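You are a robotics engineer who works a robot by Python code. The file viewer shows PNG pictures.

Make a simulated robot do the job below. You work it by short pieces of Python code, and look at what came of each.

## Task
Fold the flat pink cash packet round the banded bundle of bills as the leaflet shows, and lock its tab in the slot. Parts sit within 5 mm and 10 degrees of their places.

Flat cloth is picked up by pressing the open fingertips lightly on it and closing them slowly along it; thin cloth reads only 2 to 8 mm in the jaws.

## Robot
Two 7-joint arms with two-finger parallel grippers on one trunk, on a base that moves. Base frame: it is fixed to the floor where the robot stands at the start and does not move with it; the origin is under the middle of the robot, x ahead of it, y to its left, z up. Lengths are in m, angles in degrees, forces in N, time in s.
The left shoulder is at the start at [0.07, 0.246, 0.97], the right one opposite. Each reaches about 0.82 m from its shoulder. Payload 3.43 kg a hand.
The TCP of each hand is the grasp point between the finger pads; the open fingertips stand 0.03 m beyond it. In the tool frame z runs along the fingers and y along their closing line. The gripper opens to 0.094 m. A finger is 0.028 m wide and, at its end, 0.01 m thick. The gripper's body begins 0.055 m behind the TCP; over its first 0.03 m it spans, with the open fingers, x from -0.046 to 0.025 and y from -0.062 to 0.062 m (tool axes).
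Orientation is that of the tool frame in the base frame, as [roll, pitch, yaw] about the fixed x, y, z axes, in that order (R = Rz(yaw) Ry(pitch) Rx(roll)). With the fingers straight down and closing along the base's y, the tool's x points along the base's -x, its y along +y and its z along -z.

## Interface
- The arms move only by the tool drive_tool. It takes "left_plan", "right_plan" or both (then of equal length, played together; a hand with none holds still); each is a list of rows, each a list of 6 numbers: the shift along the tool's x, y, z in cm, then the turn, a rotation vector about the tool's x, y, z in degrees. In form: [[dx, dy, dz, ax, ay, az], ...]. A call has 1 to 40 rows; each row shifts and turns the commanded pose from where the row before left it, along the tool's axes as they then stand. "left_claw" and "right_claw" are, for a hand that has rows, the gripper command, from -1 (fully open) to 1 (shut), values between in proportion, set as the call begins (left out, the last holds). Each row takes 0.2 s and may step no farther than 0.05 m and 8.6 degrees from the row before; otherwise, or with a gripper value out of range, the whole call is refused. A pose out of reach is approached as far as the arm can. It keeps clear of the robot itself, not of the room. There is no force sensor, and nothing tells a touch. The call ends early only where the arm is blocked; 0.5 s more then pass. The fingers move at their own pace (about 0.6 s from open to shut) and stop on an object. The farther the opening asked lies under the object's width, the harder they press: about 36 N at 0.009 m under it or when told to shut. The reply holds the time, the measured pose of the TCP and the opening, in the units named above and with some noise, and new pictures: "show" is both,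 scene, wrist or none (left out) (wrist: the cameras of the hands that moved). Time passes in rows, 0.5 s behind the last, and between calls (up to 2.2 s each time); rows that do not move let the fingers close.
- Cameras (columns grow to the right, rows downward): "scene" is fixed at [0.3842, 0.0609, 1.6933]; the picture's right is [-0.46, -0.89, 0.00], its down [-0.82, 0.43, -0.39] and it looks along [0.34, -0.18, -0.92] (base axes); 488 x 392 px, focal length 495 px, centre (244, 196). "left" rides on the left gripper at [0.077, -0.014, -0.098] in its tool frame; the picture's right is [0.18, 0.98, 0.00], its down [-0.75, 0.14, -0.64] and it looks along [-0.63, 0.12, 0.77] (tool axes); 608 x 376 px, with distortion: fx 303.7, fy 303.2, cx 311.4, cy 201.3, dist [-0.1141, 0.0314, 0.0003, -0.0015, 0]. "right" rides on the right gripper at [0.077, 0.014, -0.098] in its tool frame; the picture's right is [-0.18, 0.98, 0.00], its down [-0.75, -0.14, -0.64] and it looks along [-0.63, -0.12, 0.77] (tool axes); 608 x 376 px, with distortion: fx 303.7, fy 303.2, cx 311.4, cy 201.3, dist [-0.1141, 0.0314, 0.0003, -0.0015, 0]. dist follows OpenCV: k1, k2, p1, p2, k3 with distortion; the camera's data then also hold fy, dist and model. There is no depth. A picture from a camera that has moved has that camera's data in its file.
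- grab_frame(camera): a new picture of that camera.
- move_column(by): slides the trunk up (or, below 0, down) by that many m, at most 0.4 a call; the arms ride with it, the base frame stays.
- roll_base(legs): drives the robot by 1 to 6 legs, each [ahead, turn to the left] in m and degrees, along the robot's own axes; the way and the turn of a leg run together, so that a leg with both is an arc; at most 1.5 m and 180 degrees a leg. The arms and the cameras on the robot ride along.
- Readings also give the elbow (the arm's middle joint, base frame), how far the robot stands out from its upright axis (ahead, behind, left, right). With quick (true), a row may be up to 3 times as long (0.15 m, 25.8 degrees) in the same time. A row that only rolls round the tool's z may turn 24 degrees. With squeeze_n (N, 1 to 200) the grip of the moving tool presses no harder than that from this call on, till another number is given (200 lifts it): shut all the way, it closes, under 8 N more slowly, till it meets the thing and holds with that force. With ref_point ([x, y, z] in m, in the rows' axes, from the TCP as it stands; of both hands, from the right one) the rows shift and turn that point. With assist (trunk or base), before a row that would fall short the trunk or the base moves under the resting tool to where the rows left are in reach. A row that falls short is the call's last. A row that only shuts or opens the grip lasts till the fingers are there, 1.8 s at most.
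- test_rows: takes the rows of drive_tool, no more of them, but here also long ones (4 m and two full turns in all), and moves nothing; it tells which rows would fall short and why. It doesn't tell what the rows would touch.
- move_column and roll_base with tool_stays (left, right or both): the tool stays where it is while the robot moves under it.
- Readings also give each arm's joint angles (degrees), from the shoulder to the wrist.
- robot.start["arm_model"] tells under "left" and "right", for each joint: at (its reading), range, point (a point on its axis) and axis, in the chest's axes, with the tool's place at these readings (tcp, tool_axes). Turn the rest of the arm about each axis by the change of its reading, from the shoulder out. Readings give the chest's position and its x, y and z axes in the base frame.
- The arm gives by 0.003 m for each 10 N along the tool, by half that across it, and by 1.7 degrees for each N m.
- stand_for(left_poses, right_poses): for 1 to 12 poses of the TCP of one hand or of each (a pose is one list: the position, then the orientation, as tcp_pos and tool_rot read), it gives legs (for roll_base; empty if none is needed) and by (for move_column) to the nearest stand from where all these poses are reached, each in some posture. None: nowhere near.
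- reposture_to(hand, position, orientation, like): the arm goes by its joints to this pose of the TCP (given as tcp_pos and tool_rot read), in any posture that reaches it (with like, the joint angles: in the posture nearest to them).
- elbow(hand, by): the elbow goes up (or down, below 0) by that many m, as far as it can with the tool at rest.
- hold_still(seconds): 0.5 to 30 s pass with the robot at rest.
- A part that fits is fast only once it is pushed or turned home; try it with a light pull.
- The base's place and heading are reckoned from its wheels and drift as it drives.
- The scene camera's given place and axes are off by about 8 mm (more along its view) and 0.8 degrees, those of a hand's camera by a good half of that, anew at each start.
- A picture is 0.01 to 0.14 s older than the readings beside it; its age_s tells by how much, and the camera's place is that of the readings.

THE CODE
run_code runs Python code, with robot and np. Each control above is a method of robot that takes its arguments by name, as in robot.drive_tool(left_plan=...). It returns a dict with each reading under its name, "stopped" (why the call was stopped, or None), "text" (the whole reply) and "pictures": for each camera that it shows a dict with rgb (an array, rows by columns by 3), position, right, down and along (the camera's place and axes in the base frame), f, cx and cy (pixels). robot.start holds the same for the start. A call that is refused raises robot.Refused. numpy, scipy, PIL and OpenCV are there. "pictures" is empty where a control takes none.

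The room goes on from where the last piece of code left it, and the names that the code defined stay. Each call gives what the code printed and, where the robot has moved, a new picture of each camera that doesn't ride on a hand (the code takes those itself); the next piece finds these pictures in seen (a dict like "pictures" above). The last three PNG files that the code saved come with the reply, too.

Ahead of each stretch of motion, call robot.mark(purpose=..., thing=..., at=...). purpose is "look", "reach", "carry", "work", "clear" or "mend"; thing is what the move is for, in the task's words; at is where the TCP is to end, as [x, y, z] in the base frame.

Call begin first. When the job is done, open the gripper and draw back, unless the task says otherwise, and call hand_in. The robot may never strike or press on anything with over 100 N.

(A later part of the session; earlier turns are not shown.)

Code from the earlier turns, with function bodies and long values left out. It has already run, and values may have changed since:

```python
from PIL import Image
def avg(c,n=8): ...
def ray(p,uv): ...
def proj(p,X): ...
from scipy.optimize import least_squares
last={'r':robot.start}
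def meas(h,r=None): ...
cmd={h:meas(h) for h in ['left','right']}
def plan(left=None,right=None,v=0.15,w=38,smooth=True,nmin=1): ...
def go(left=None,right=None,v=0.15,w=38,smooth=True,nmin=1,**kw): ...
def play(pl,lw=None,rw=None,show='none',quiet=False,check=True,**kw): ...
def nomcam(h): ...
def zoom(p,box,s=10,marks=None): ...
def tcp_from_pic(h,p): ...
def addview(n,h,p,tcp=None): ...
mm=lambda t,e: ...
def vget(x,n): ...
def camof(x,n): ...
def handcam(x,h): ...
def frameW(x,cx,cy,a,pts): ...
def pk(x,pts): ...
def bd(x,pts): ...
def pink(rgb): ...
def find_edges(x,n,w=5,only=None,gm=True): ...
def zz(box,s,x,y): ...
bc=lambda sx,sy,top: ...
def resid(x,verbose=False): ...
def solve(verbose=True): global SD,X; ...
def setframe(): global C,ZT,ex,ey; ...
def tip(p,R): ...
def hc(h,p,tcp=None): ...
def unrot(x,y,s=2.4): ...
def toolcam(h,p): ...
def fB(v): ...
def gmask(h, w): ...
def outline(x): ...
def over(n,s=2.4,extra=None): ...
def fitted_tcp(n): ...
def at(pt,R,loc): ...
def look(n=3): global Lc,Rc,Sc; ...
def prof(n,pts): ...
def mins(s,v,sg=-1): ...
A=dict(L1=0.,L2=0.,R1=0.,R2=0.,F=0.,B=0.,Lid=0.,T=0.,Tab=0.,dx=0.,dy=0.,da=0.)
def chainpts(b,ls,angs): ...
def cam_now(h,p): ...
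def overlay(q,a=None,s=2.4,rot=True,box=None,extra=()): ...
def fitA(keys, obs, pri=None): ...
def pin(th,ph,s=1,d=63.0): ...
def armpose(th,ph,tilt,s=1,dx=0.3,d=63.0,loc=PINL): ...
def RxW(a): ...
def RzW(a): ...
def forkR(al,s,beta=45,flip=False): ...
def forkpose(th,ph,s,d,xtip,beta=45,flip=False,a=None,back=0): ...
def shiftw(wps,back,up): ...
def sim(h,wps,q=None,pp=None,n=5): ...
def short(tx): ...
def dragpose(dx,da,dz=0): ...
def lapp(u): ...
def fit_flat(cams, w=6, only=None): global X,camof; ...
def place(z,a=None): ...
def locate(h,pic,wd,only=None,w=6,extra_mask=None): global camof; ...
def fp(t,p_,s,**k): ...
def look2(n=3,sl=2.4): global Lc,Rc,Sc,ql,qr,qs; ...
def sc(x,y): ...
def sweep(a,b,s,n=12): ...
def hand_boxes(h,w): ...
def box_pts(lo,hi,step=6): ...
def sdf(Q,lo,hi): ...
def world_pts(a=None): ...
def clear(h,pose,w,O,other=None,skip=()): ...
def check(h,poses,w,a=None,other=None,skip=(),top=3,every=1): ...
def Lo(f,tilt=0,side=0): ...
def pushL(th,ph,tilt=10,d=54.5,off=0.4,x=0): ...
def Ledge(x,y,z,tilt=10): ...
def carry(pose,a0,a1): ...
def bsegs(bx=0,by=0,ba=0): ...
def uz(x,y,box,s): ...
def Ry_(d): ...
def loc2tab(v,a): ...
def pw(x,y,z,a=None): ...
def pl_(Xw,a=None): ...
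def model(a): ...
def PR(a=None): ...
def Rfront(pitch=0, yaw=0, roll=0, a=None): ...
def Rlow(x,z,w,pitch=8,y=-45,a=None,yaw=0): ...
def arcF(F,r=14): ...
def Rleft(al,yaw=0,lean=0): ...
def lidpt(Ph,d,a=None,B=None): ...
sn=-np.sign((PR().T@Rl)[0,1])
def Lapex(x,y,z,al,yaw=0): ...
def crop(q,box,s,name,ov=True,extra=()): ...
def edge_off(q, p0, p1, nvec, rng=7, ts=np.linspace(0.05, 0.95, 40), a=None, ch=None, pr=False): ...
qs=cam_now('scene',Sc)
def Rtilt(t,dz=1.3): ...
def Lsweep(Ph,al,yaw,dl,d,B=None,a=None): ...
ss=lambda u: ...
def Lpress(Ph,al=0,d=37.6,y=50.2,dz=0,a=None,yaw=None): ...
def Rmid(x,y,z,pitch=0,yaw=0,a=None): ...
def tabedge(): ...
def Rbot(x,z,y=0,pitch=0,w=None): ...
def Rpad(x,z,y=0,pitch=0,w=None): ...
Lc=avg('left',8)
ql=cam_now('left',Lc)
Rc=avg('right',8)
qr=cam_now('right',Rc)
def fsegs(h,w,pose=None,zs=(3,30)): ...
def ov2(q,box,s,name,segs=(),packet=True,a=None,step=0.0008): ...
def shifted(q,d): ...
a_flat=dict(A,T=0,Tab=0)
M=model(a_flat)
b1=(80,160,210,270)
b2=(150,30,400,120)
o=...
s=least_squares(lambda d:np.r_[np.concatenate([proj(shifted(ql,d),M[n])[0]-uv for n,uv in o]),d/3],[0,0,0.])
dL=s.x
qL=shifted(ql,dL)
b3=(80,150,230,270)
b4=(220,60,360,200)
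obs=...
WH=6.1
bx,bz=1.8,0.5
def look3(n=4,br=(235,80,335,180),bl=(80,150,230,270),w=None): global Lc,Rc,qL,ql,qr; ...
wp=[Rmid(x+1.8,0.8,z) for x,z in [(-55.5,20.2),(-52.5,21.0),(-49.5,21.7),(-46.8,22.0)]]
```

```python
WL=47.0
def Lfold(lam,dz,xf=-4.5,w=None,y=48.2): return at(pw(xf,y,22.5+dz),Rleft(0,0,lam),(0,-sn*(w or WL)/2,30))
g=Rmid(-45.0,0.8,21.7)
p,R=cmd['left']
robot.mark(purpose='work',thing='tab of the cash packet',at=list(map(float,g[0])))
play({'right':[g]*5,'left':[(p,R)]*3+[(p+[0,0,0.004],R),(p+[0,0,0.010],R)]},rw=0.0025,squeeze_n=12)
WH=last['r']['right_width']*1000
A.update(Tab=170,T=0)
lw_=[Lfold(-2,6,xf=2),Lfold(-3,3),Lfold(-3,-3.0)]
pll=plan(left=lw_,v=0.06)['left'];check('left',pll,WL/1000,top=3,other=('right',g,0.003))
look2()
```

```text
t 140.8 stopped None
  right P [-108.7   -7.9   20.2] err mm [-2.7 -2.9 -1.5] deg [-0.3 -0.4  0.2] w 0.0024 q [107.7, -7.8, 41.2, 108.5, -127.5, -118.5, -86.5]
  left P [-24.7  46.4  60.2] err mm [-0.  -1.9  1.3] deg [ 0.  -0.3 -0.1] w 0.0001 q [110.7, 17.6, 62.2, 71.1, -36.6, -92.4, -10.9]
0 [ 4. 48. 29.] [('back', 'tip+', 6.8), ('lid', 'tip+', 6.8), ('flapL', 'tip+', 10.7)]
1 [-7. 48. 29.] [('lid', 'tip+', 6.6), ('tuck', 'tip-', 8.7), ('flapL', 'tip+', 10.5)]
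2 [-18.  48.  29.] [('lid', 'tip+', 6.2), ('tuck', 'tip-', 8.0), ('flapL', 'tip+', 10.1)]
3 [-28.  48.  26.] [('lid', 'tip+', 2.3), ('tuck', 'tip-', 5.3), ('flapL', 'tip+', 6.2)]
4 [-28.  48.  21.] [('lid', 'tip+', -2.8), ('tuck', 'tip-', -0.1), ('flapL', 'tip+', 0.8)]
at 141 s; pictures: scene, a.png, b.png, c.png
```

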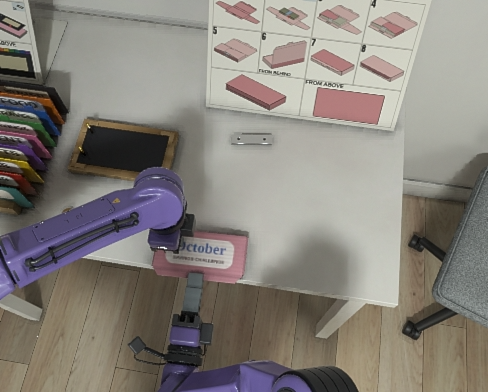

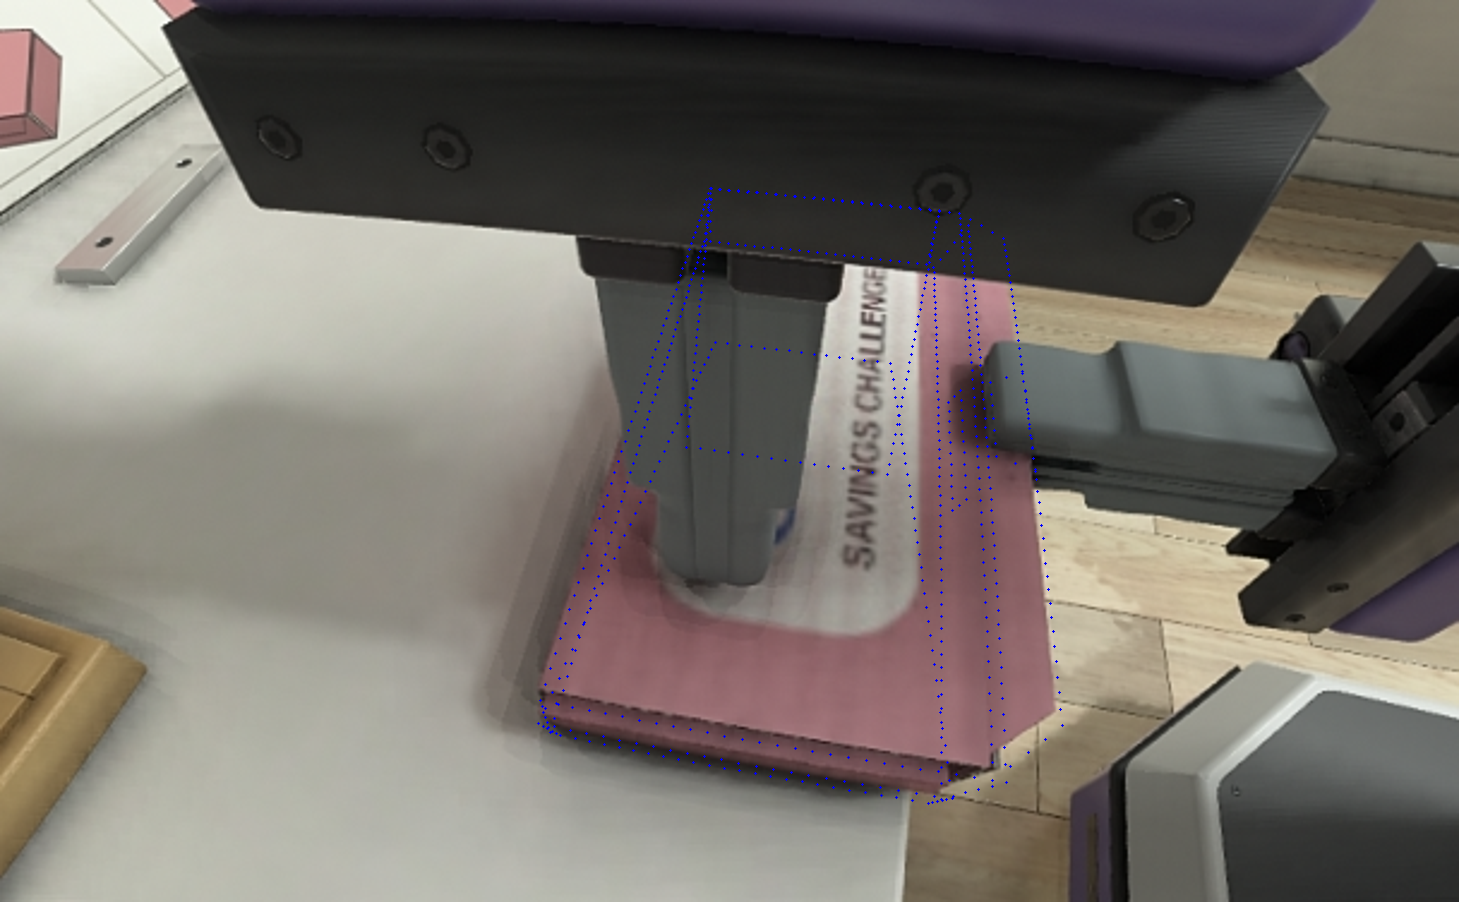

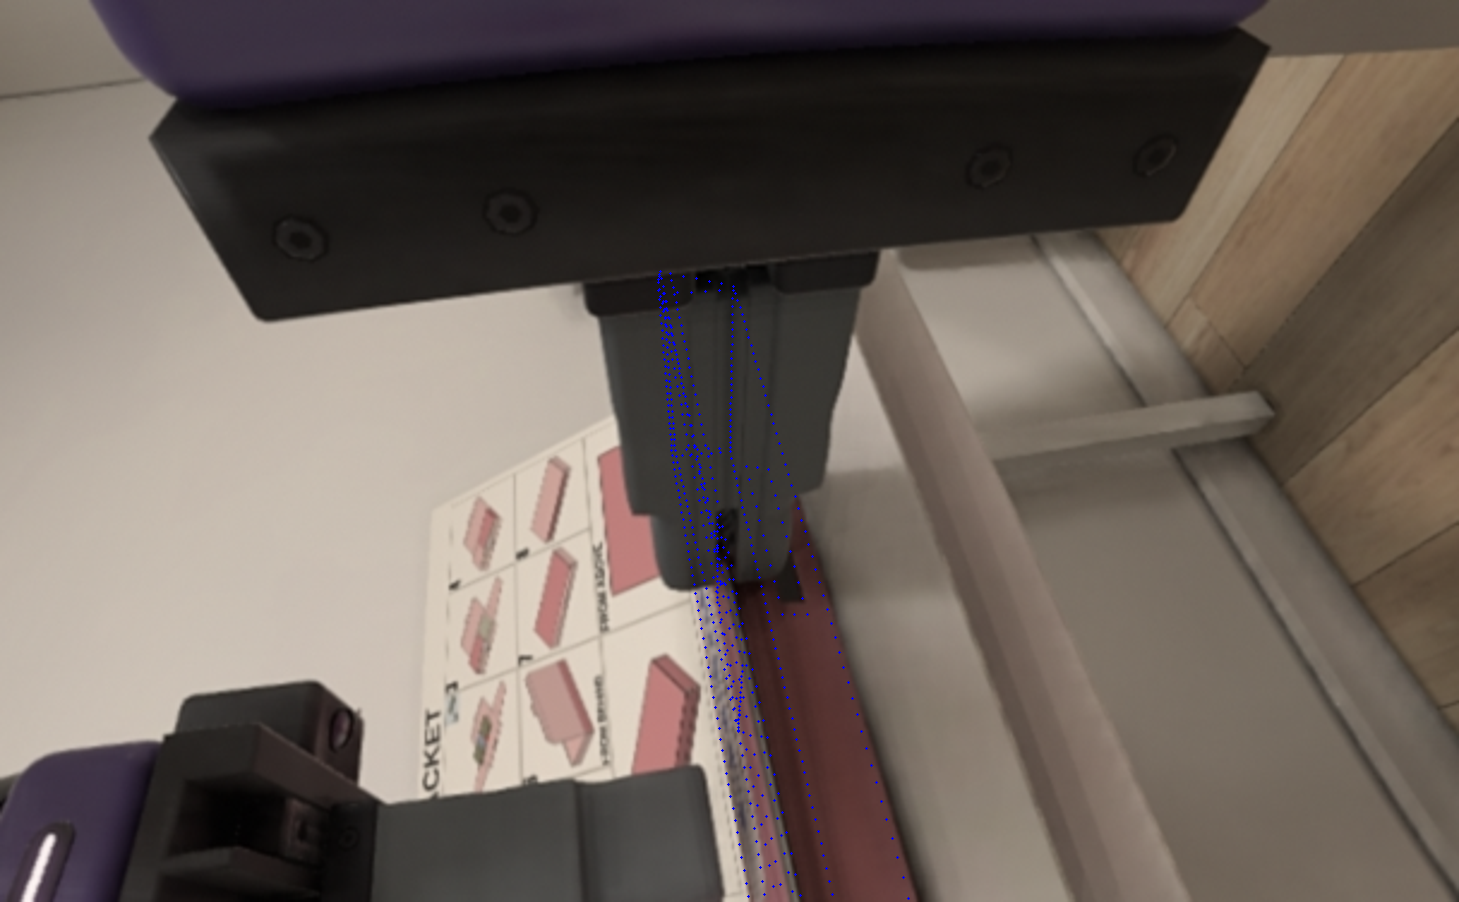

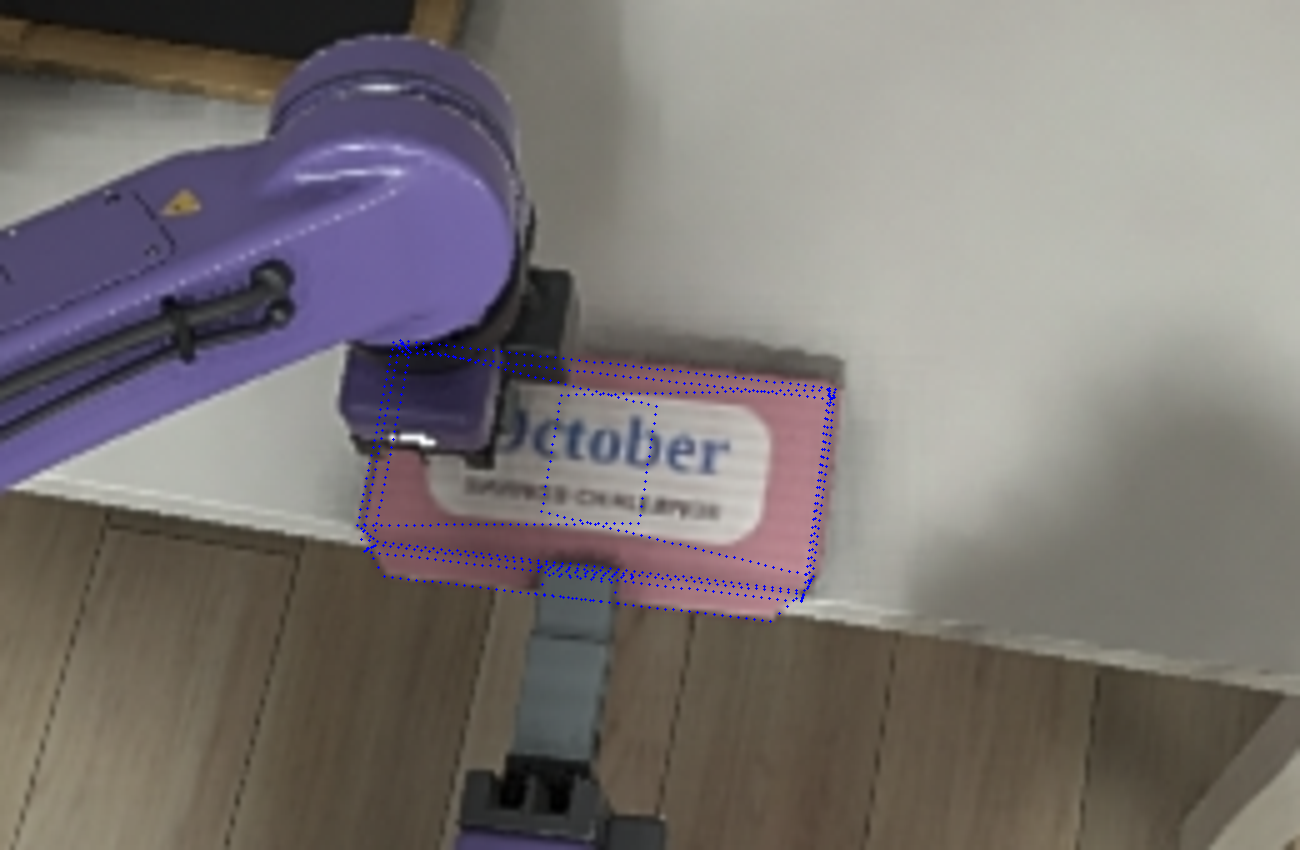

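```python
obs=[(ql,'B1l',unrot(542,691)),(ql,'B2l',unrot(992,767)),(ql,'B3l',unrot(1055,710)),(ql,('T0l','B3l'),unrot(1035,490)),(ql,('T0r','B3r'),unrot(1010,300)),
(qs,'B1r',sc(841,388)),(qs,'B3r',sc(775,618)),(qs,'B3l',sc(383,574))]
fitA(['dx','dy','da'],obs)
lw_=[Lfold(-2,6,xf=2),Lfold(-3,3),Lfold(-3,-3.2)]
pll=plan(left=lw_,v=0.05)['left']
robot.mark(purpose='reach',thing='lid and tuck flap of the cash packet',at=list(map(float,pll[-1][0])))
play({'left':pll},lw=WL/1000,squeeze_n=200)
look2()
```

```text
{'dx': (-30.2, 0.3), 'dy': (-2.6, 0.3), 'da': (4.3, 0.2)} [ 0.1  0.5  0.9  0.4 -1.4 -1.   0.2 -0.3 -1.2 -0.4  0.5  0.2  1.7  0.4]
t 142.2 stopped None
  left P [-59.8  41.3  53.6] err mm [ 0.3 -2.2  3.1] deg [ 0.1 -0.4  0.2] w 0.0477 q [112.7, 20.1, 61.5, 79.0, -34.8, -92.0, -6.7]
at 142 s; pictures: scene, a.png, b.png, c.png
```

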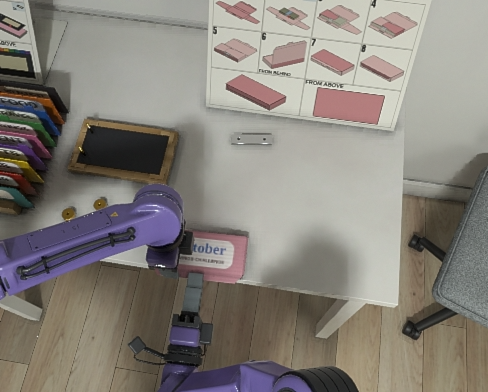

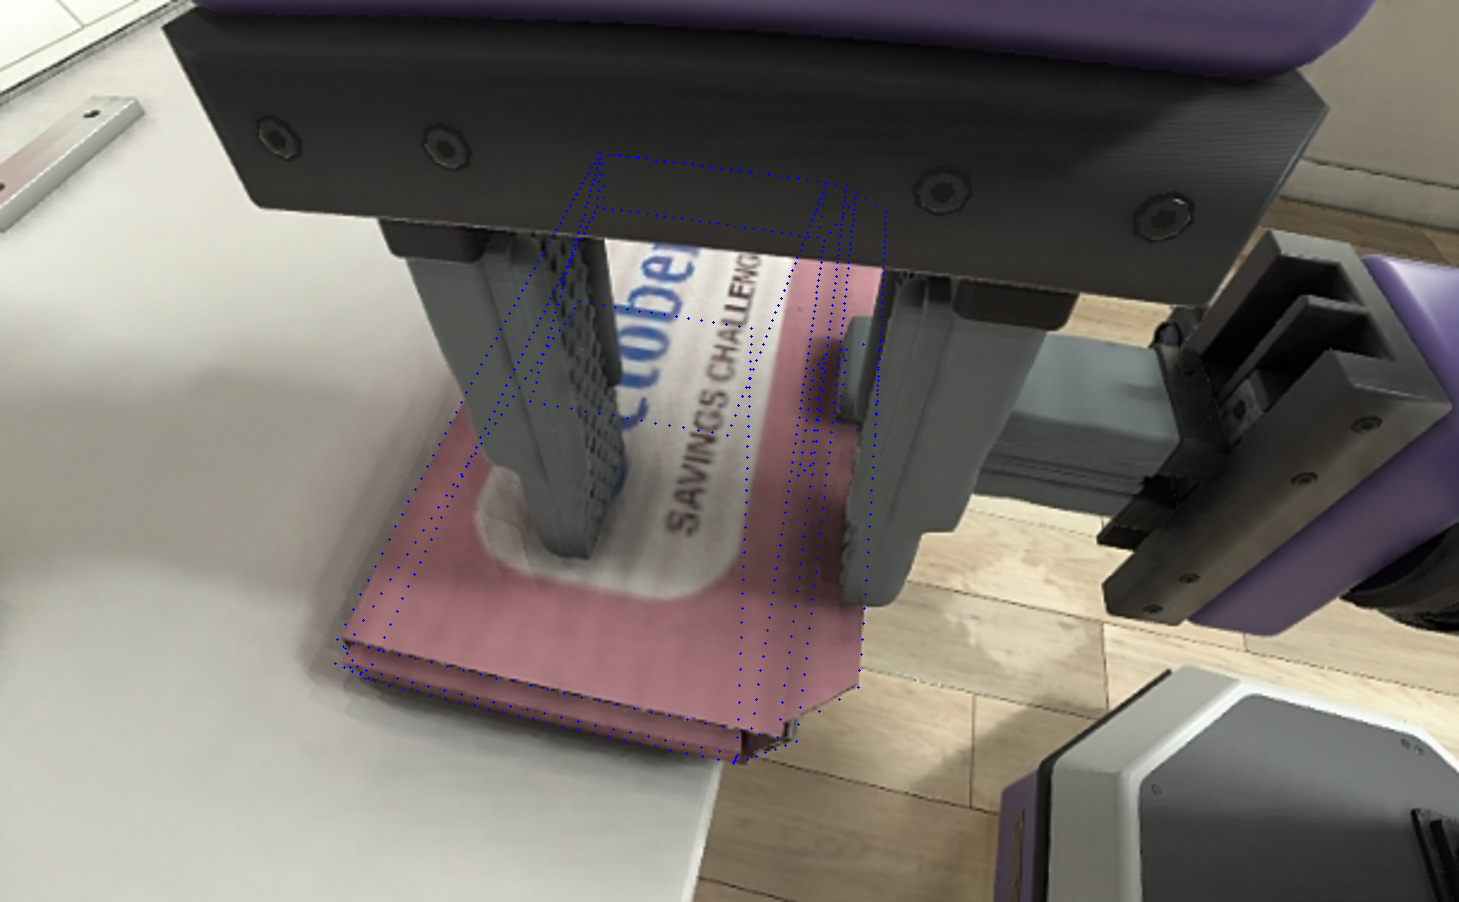

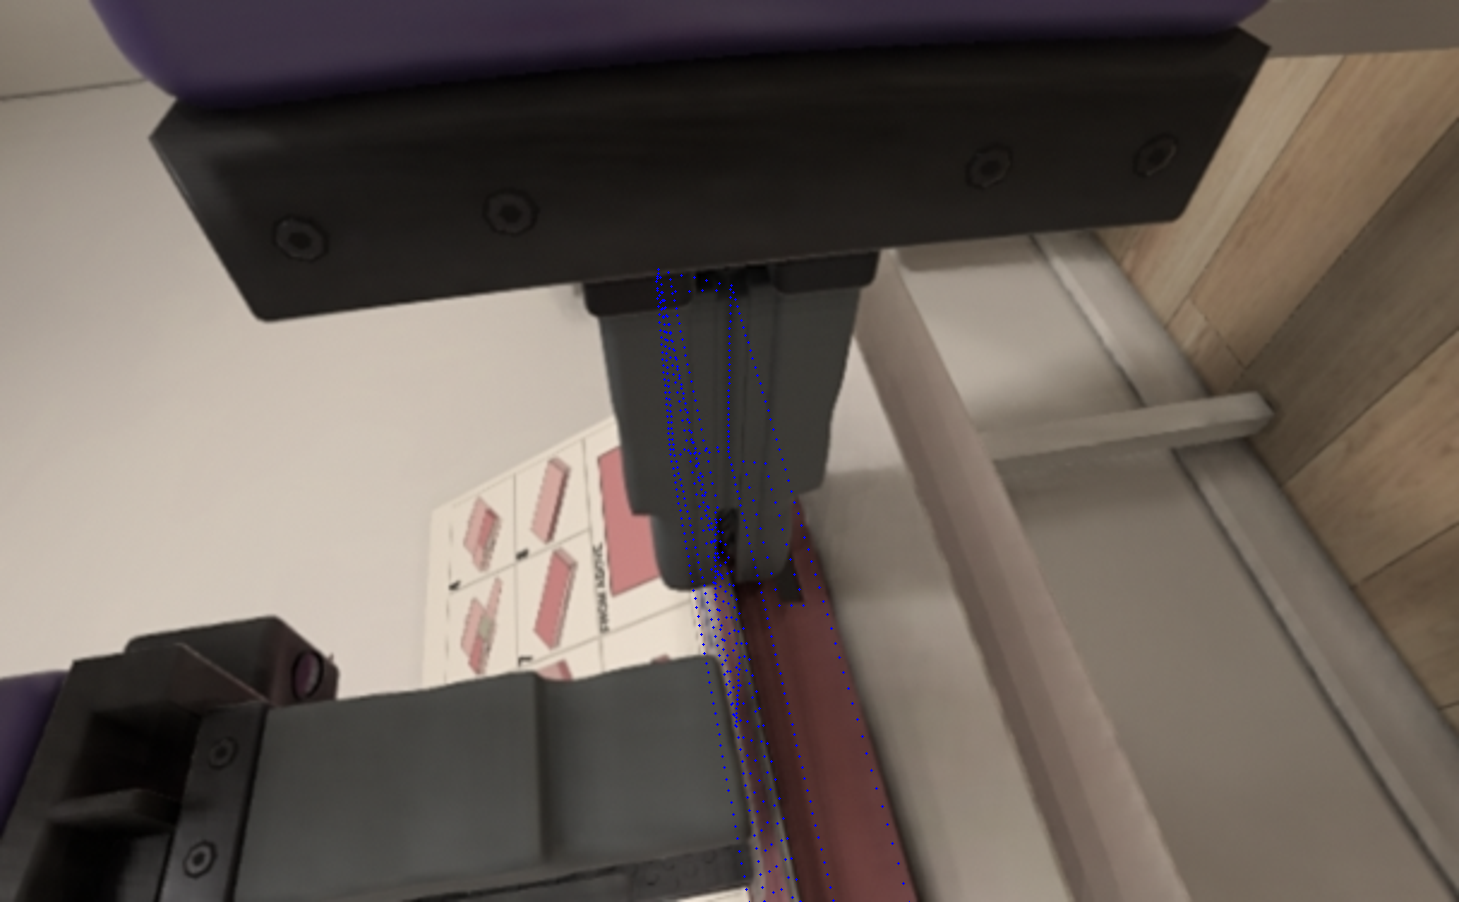

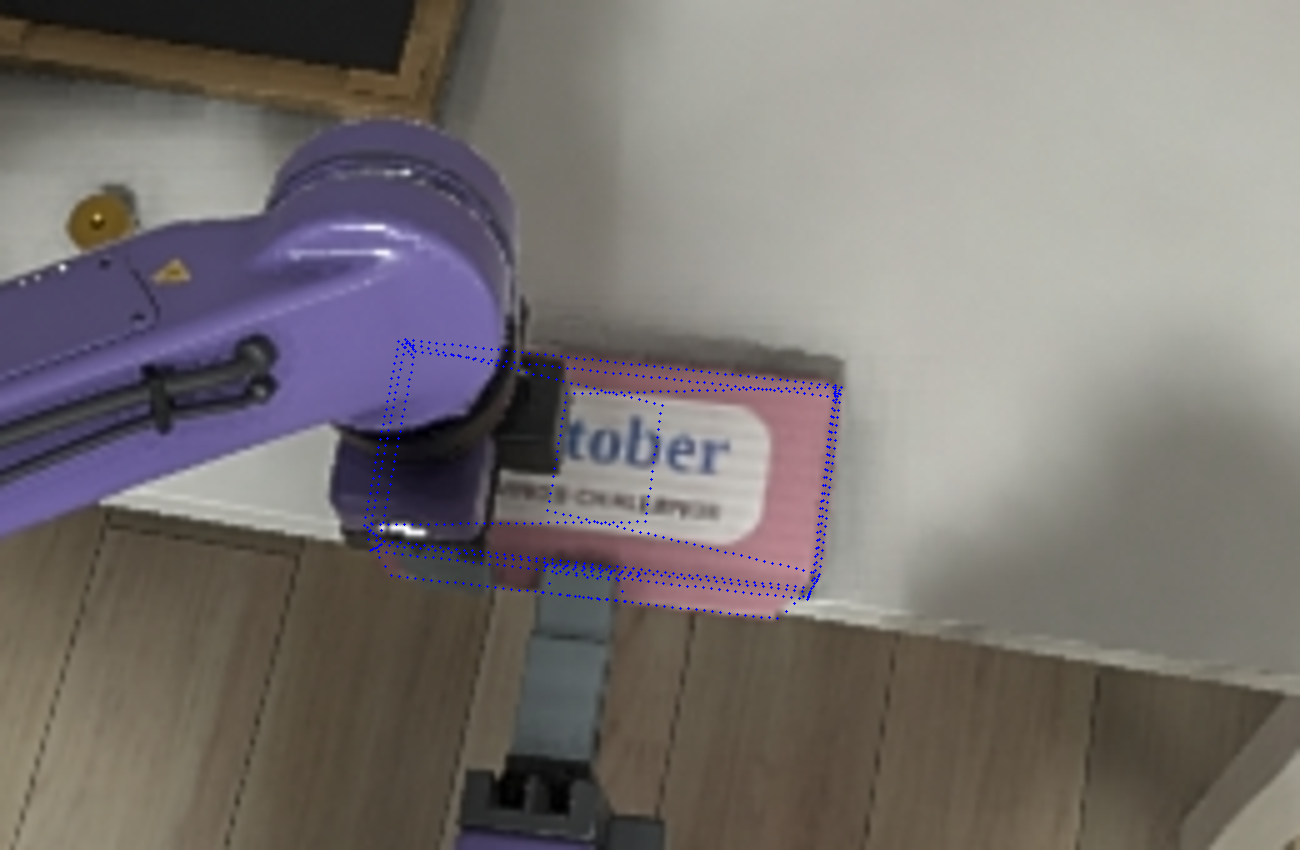

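```python
WH=17.5
wp=[Rpad(-46.2,11.5,1.5,1),Rpad(-48.3,9.3,-6,2),Rpad(-48.8,9.3,-22,3),Rpad(-47,9.4,-32,3),Rpad(-42,9.6,-33,3),Rpad(-38.2,9.6,-33,3)]
pr=plan(right=wp,v=0.035)['right'];pr=[cmd['right']]+list(pr)
check('right',pr,WH/1000,dict(A,Tab=92,F=47),top=4,other=('left',cmd['left'],0.0477));tabedge()
robot.mark(purpose='work',thing='front wall of the cash packet',at=list(map(float,pr[-1][0])))
play({'right':pr},rw=WH/1000,squeeze_n=200)
A.update(Tab=92,F=83)
dL=np.zeros(3)
look3(br=(215,20,345,180),bl=(180,20,330,270))
```

```text
0 [-46.   3.  22.] [('front', 'tip-', -3.0), ('tab', 'tip-', 0.8), ('table', 'tip-', 7.9), ('tuck', 'tip+', 8.4)]
1 [-46.   1.  20.] [('front', 'tip-', -1.5), ('tab', 'tip-', 2.1), ('tuck', 'tip+', 6.9), ('lid', 'tip+', 7.2)]
2 [-47.  -3.  19.] [('front', 'tip-', 0.1), ('tab', 'tip-', 3.7), ('tuck', 'tip+', 5.3), ('lid', 'tip+', 6.2)]
3 [-48.  -9.  18.] [('front', 'tip-', 0.7), ('tab', 'tip-', 4.2), ('tuck', 'tip+', 4.7), ('lid', 'tip+', 6.3)]
4 [-49. -15.  18.] [('front', 'tip-', 0.7), ('tab', 'tip-', 4.1), ('tuck', 'tip+', 4.7), ('lid', 'tip+', 6.5)]
5 [-48. -22.  18.] [('front', 'tip-', 0.7), ('tab', 'tip-', 4.0), ('tuck', 'tip+', 4.8), ('lid', 'tip+', 6.3)]
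6 [-48. -28.  18.] [('front', 'tip-', 0.6), ('tab', 'tip-', 4.5), ('tuck', 'tip+', 4.8), ('lid', 'tip+', 5.9)]
7 [-45. -33.  18.] [('front', 'tip-', -1.2), ('lid', 'tip+', 4.9), ('tuck', 'tip+', 4.9), ('table', 'tip-', 5.2)]
8 [-40. -33.  18.] [('front', 'tip-', -3.8), ('table', 'tip-', 0.4), ('lid', 'tip+', 5.0), ('tuck', 'tip+', 5.2)]
9 [-38. -33.  18.] [('front', 'tip-', -4.7), ('table', 'tip-', -0.1), ('lid', 'tip+', 5.0), ('bundle', 'tip-', 5.3)]
-85 -42.4; -35 -39.9; 0 -38.1; 52 -35.5; 85 -33.9; t 144.7 stopped None
  right P [-97.6 -41.1  19.3] err mm [-2.4 -0.5 -0.6] deg [-0.3 -0.2  0.1] w 0.0174 q [112.0, -3.9, 37.9, 113.1, -130.8, -111.8, -86.9]
left tip [-27.6  45.8  23.6] cmd [-28.   48.2  20.5]
right tip [-40.2 -33.3  17.9] cmd [-37.7 -33.   18.3]
at 145 s; pictures: scene, a.png, b.png, c.png
```

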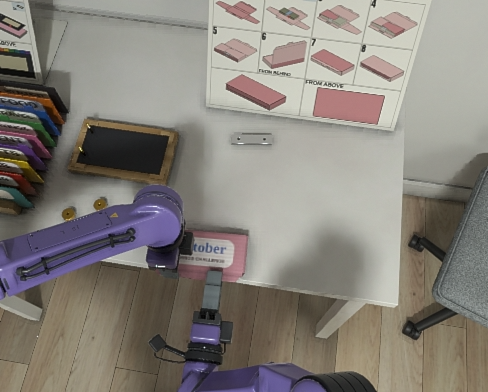

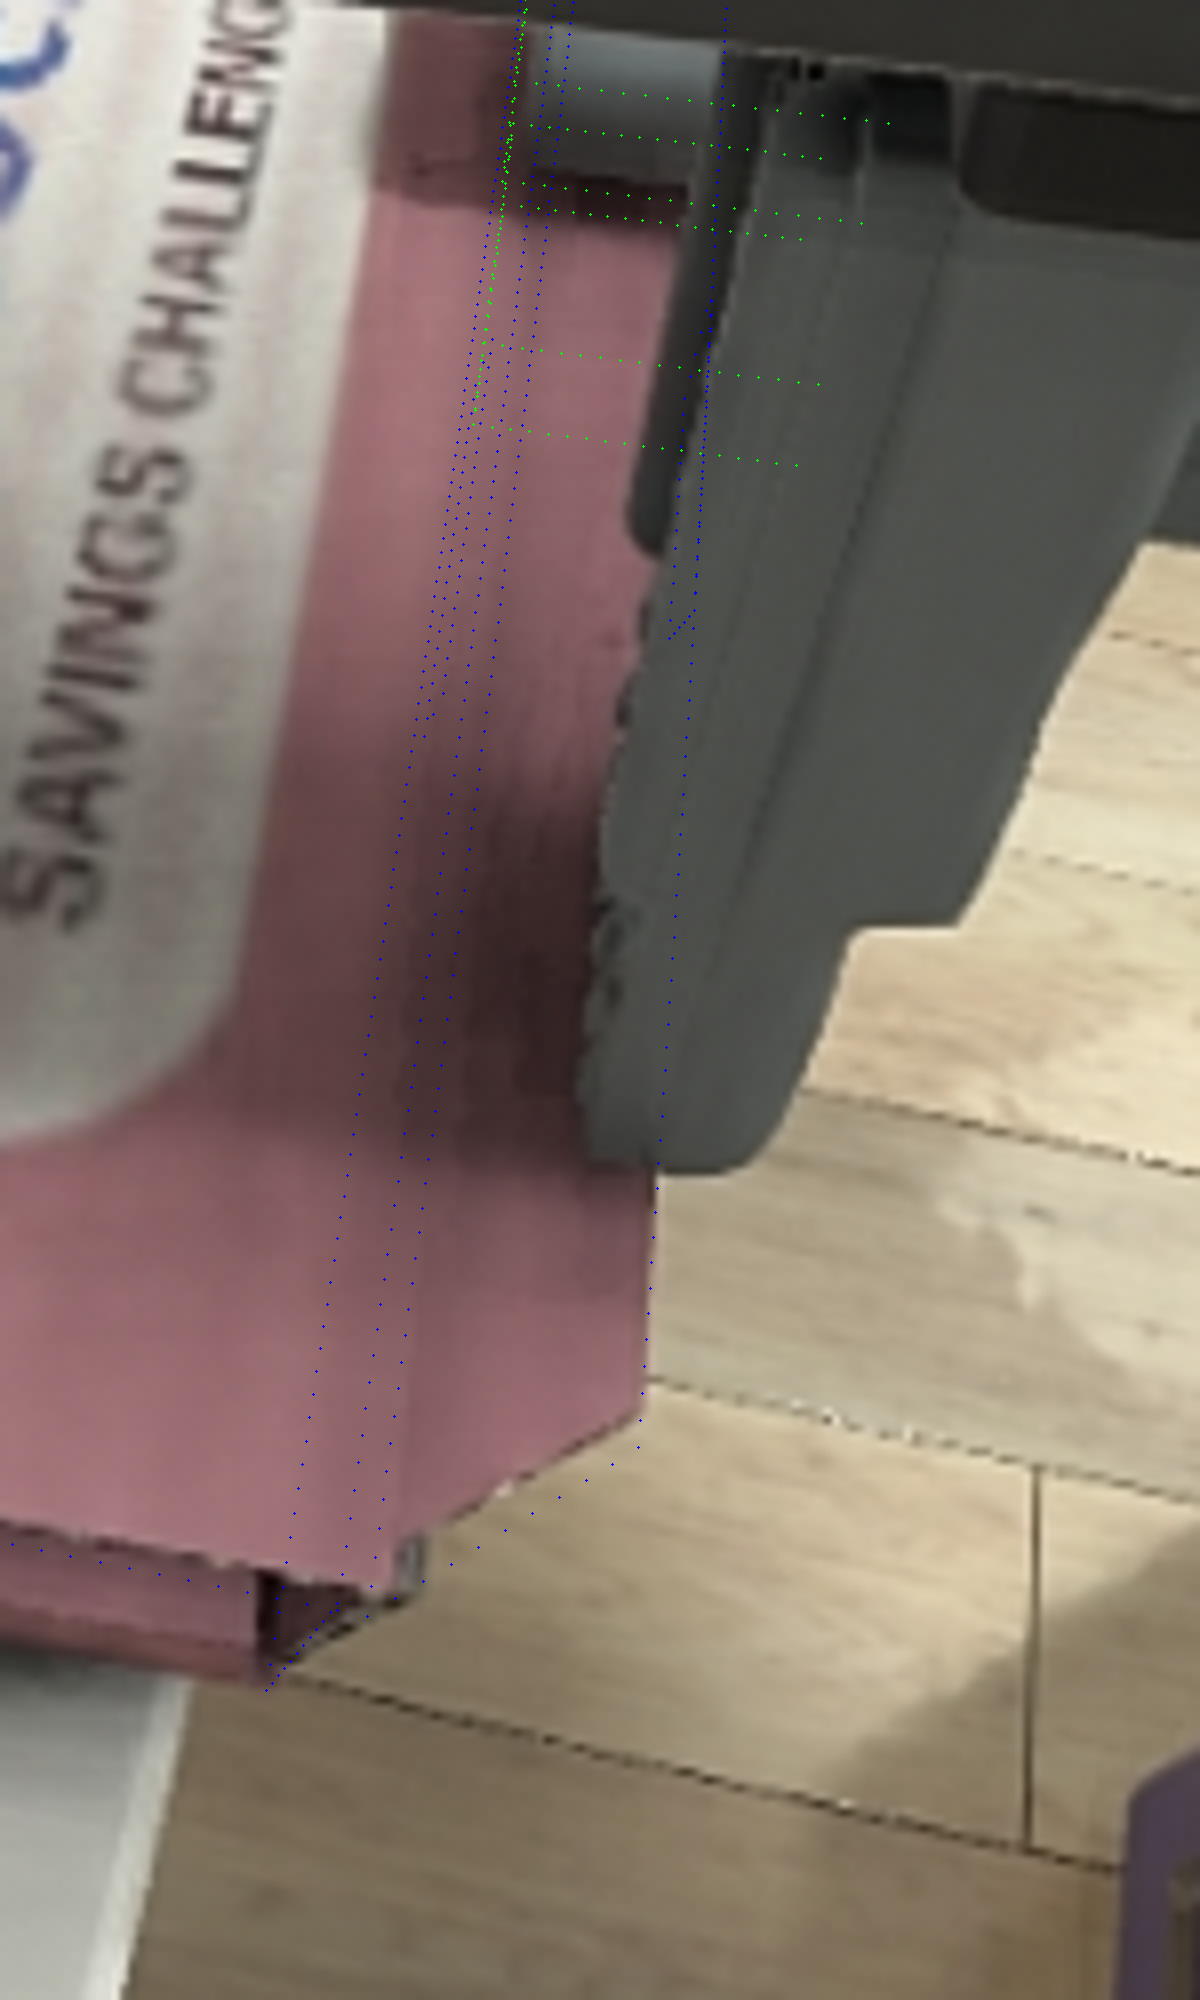

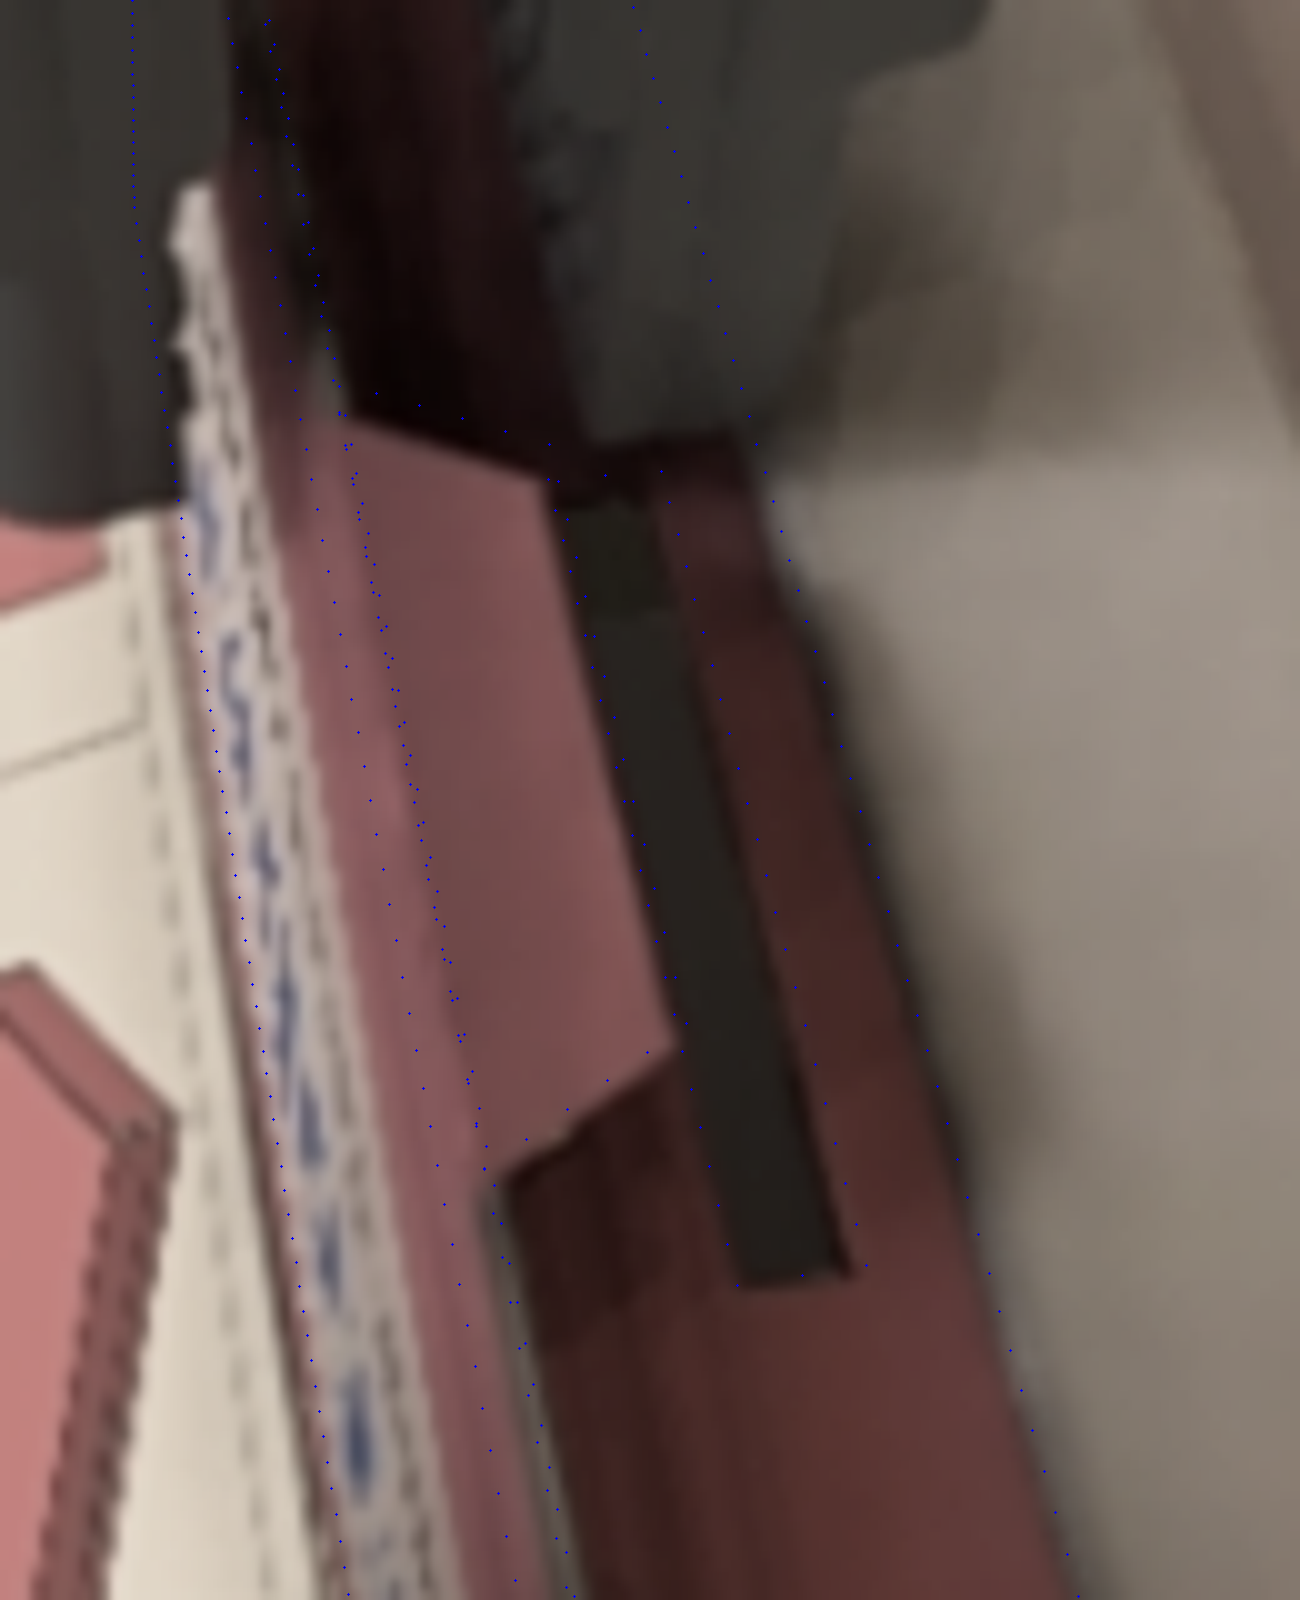

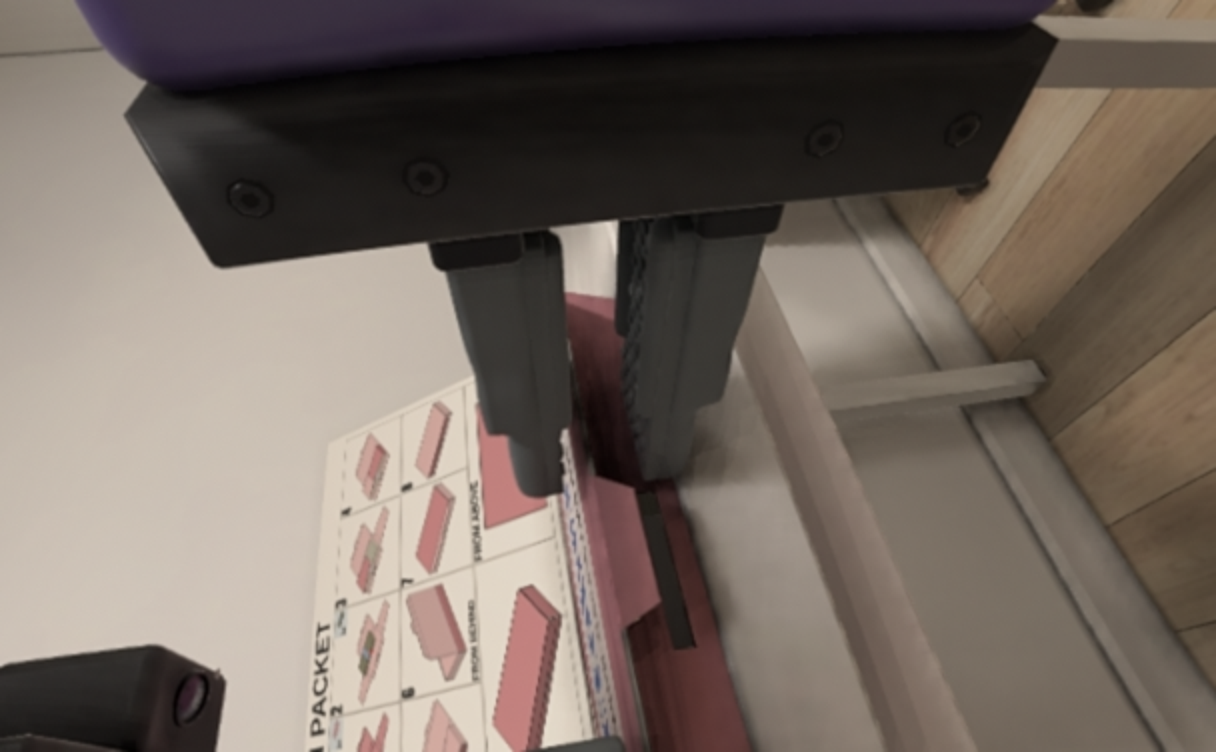

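```python
def fitB(keys,obs,pri=None,sp=1.3,quiet=False):
    # like fitA, with a free small shift of each hand camera; obs: (cam name, point or edge, uv)
    global dL,dR
    def f(v):
        a=dict(A);a.update(zip(keys,v));M=model(a);r=[];Q={'l':shifted(ql,v[-6:-3]),'r':shifted(qr,v[-3:]),'s':qs}
        for c,n,uv in obs:
            q=Q[c]
            if isinstance(n,str): r+=list(proj(q,M[n])[0]-uv)
            else:
                o,d=ray(q,uv);e=M[n[1]]-M[n[0]];nn=np.cross(d,e);nn/=np.linalg.norm(nn)
                r.append((M[n[0]]-o)@nn/np.linalg.norm((M[n[0]]+M[n[1]])/2-o)*q['f'])
        return np.r_[np.array(r)/0.6,[(x-A[k])/(pri or {}).get(k,200) for k,x in zip(keys,v)],v[-6:]/sp]
    s=least_squares(f,[A[k] for k in keys]+[0]*6);A.update(zip(keys,map(float,s.x)));dL,dR=s.x[-6:-3],s.x[-3:]
    sd=np.sqrt(np.diag(np.linalg.inv(s.jac.T@s.jac)))
    print({k:(round(A[k],1),round(float(e),1)) for k,e in zip(keys,sd)},'dL',dL.round(1),'dR',dR.round(1),np.round(s.fun[:-len(keys)-6]*0.6,1))
    for h,d in (('left',dL),('right',dR)):
        p,R=meas(h);print(h,'tip true',(pl_(p+R[:,2]*0.03)+d).round(1),'cmd',pl_(cmd[h][0]+cmd[h][1][:,2]*0.03).round(1))
Sc=avg('scene',4);qs=cam_now('scene',Sc)
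Image.fromarray(overlay(qs,s=10,rot=False,box=(135,215,260,295))).save('c.png')
bl=(180,20,330,270);br=(215,20,345,180)
obs=[('l','B2l',uz(392,1588,bl,8)),('l','B3l',uz(643,1413,bl,8)),('l','F3l',uz(413,1598,bl,8)),('l','F0l',uz(275,1668,bl,8)),('l',('T0l','B3l'),uz(657,1200,bl,8)),('l',('B1l','B2l'),uz(5,1520,bl,8)),
('r','T0r',uz(345,415,br,10)),('r','T1r',uz(545,485,br,10)),('r','T1l',uz(680,1045,br,10)),('r','T0l',uz(497,1180,br,10)),('r','F1l',uz(853,1275,br,10)),('r','F2l',uz(736,1288,br,10)),('r','F1r',uz(648,497,br,10)),('r',('F0l','F0r'),uz(1075,1595,br,10)),('r',('F0l','F0r'),uz(870,850,br,10)),('r',('T0l','B3l'),uz(570,1595,br,10)),('r',('B1l','B1r'),uz(335,1595,br,10))]
fitB(['dx','dy','da','B','Lid','T','Tab','F'],obs,dict(dx=1,dy=1,da=1,B=2,Lid=2))
ov2(shifted(ql,dL),(180,20,480,270),4,'a.png',step=0.002);ov2(shifted(qr,dR),br,6,'b.png',step=0.0015)
```

```text
{'dx': (-29.2, 0.7), 'dy': (-2.2, 0.7), 'da': (5.7, 0.3), 'B': (96.5, 0.7), 'Lid': (82.7, 0.9), 'T': (8.7, 3.8), 'Tab': (92.6, 4.4), 'F': (73.9, 1.0)} dL [-0.4  0.4 -0.9] dR [-1.3 -0.9 -0.2] [ 0.7  0.4 -0.3 -1.   0.2  0.6 -0.8 -0.3  0.2 -0.1  0.4  0.6 -0.2  0.  -0.1 -0.2  0.5  0.2 -0.9 -0.2 -0.5 -0.1 -0.9  0.3 -1.  -1.7 -0.4  0.7]
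left tip true [-27.9  46.5  22.6] cmd [-27.8  48.6  20.5]
right tip true [-43.2 -33.4  17.7] cmd [-39.5 -32.4  18.3]
at 145 s; pictures: c.png, a.png, b.png
```

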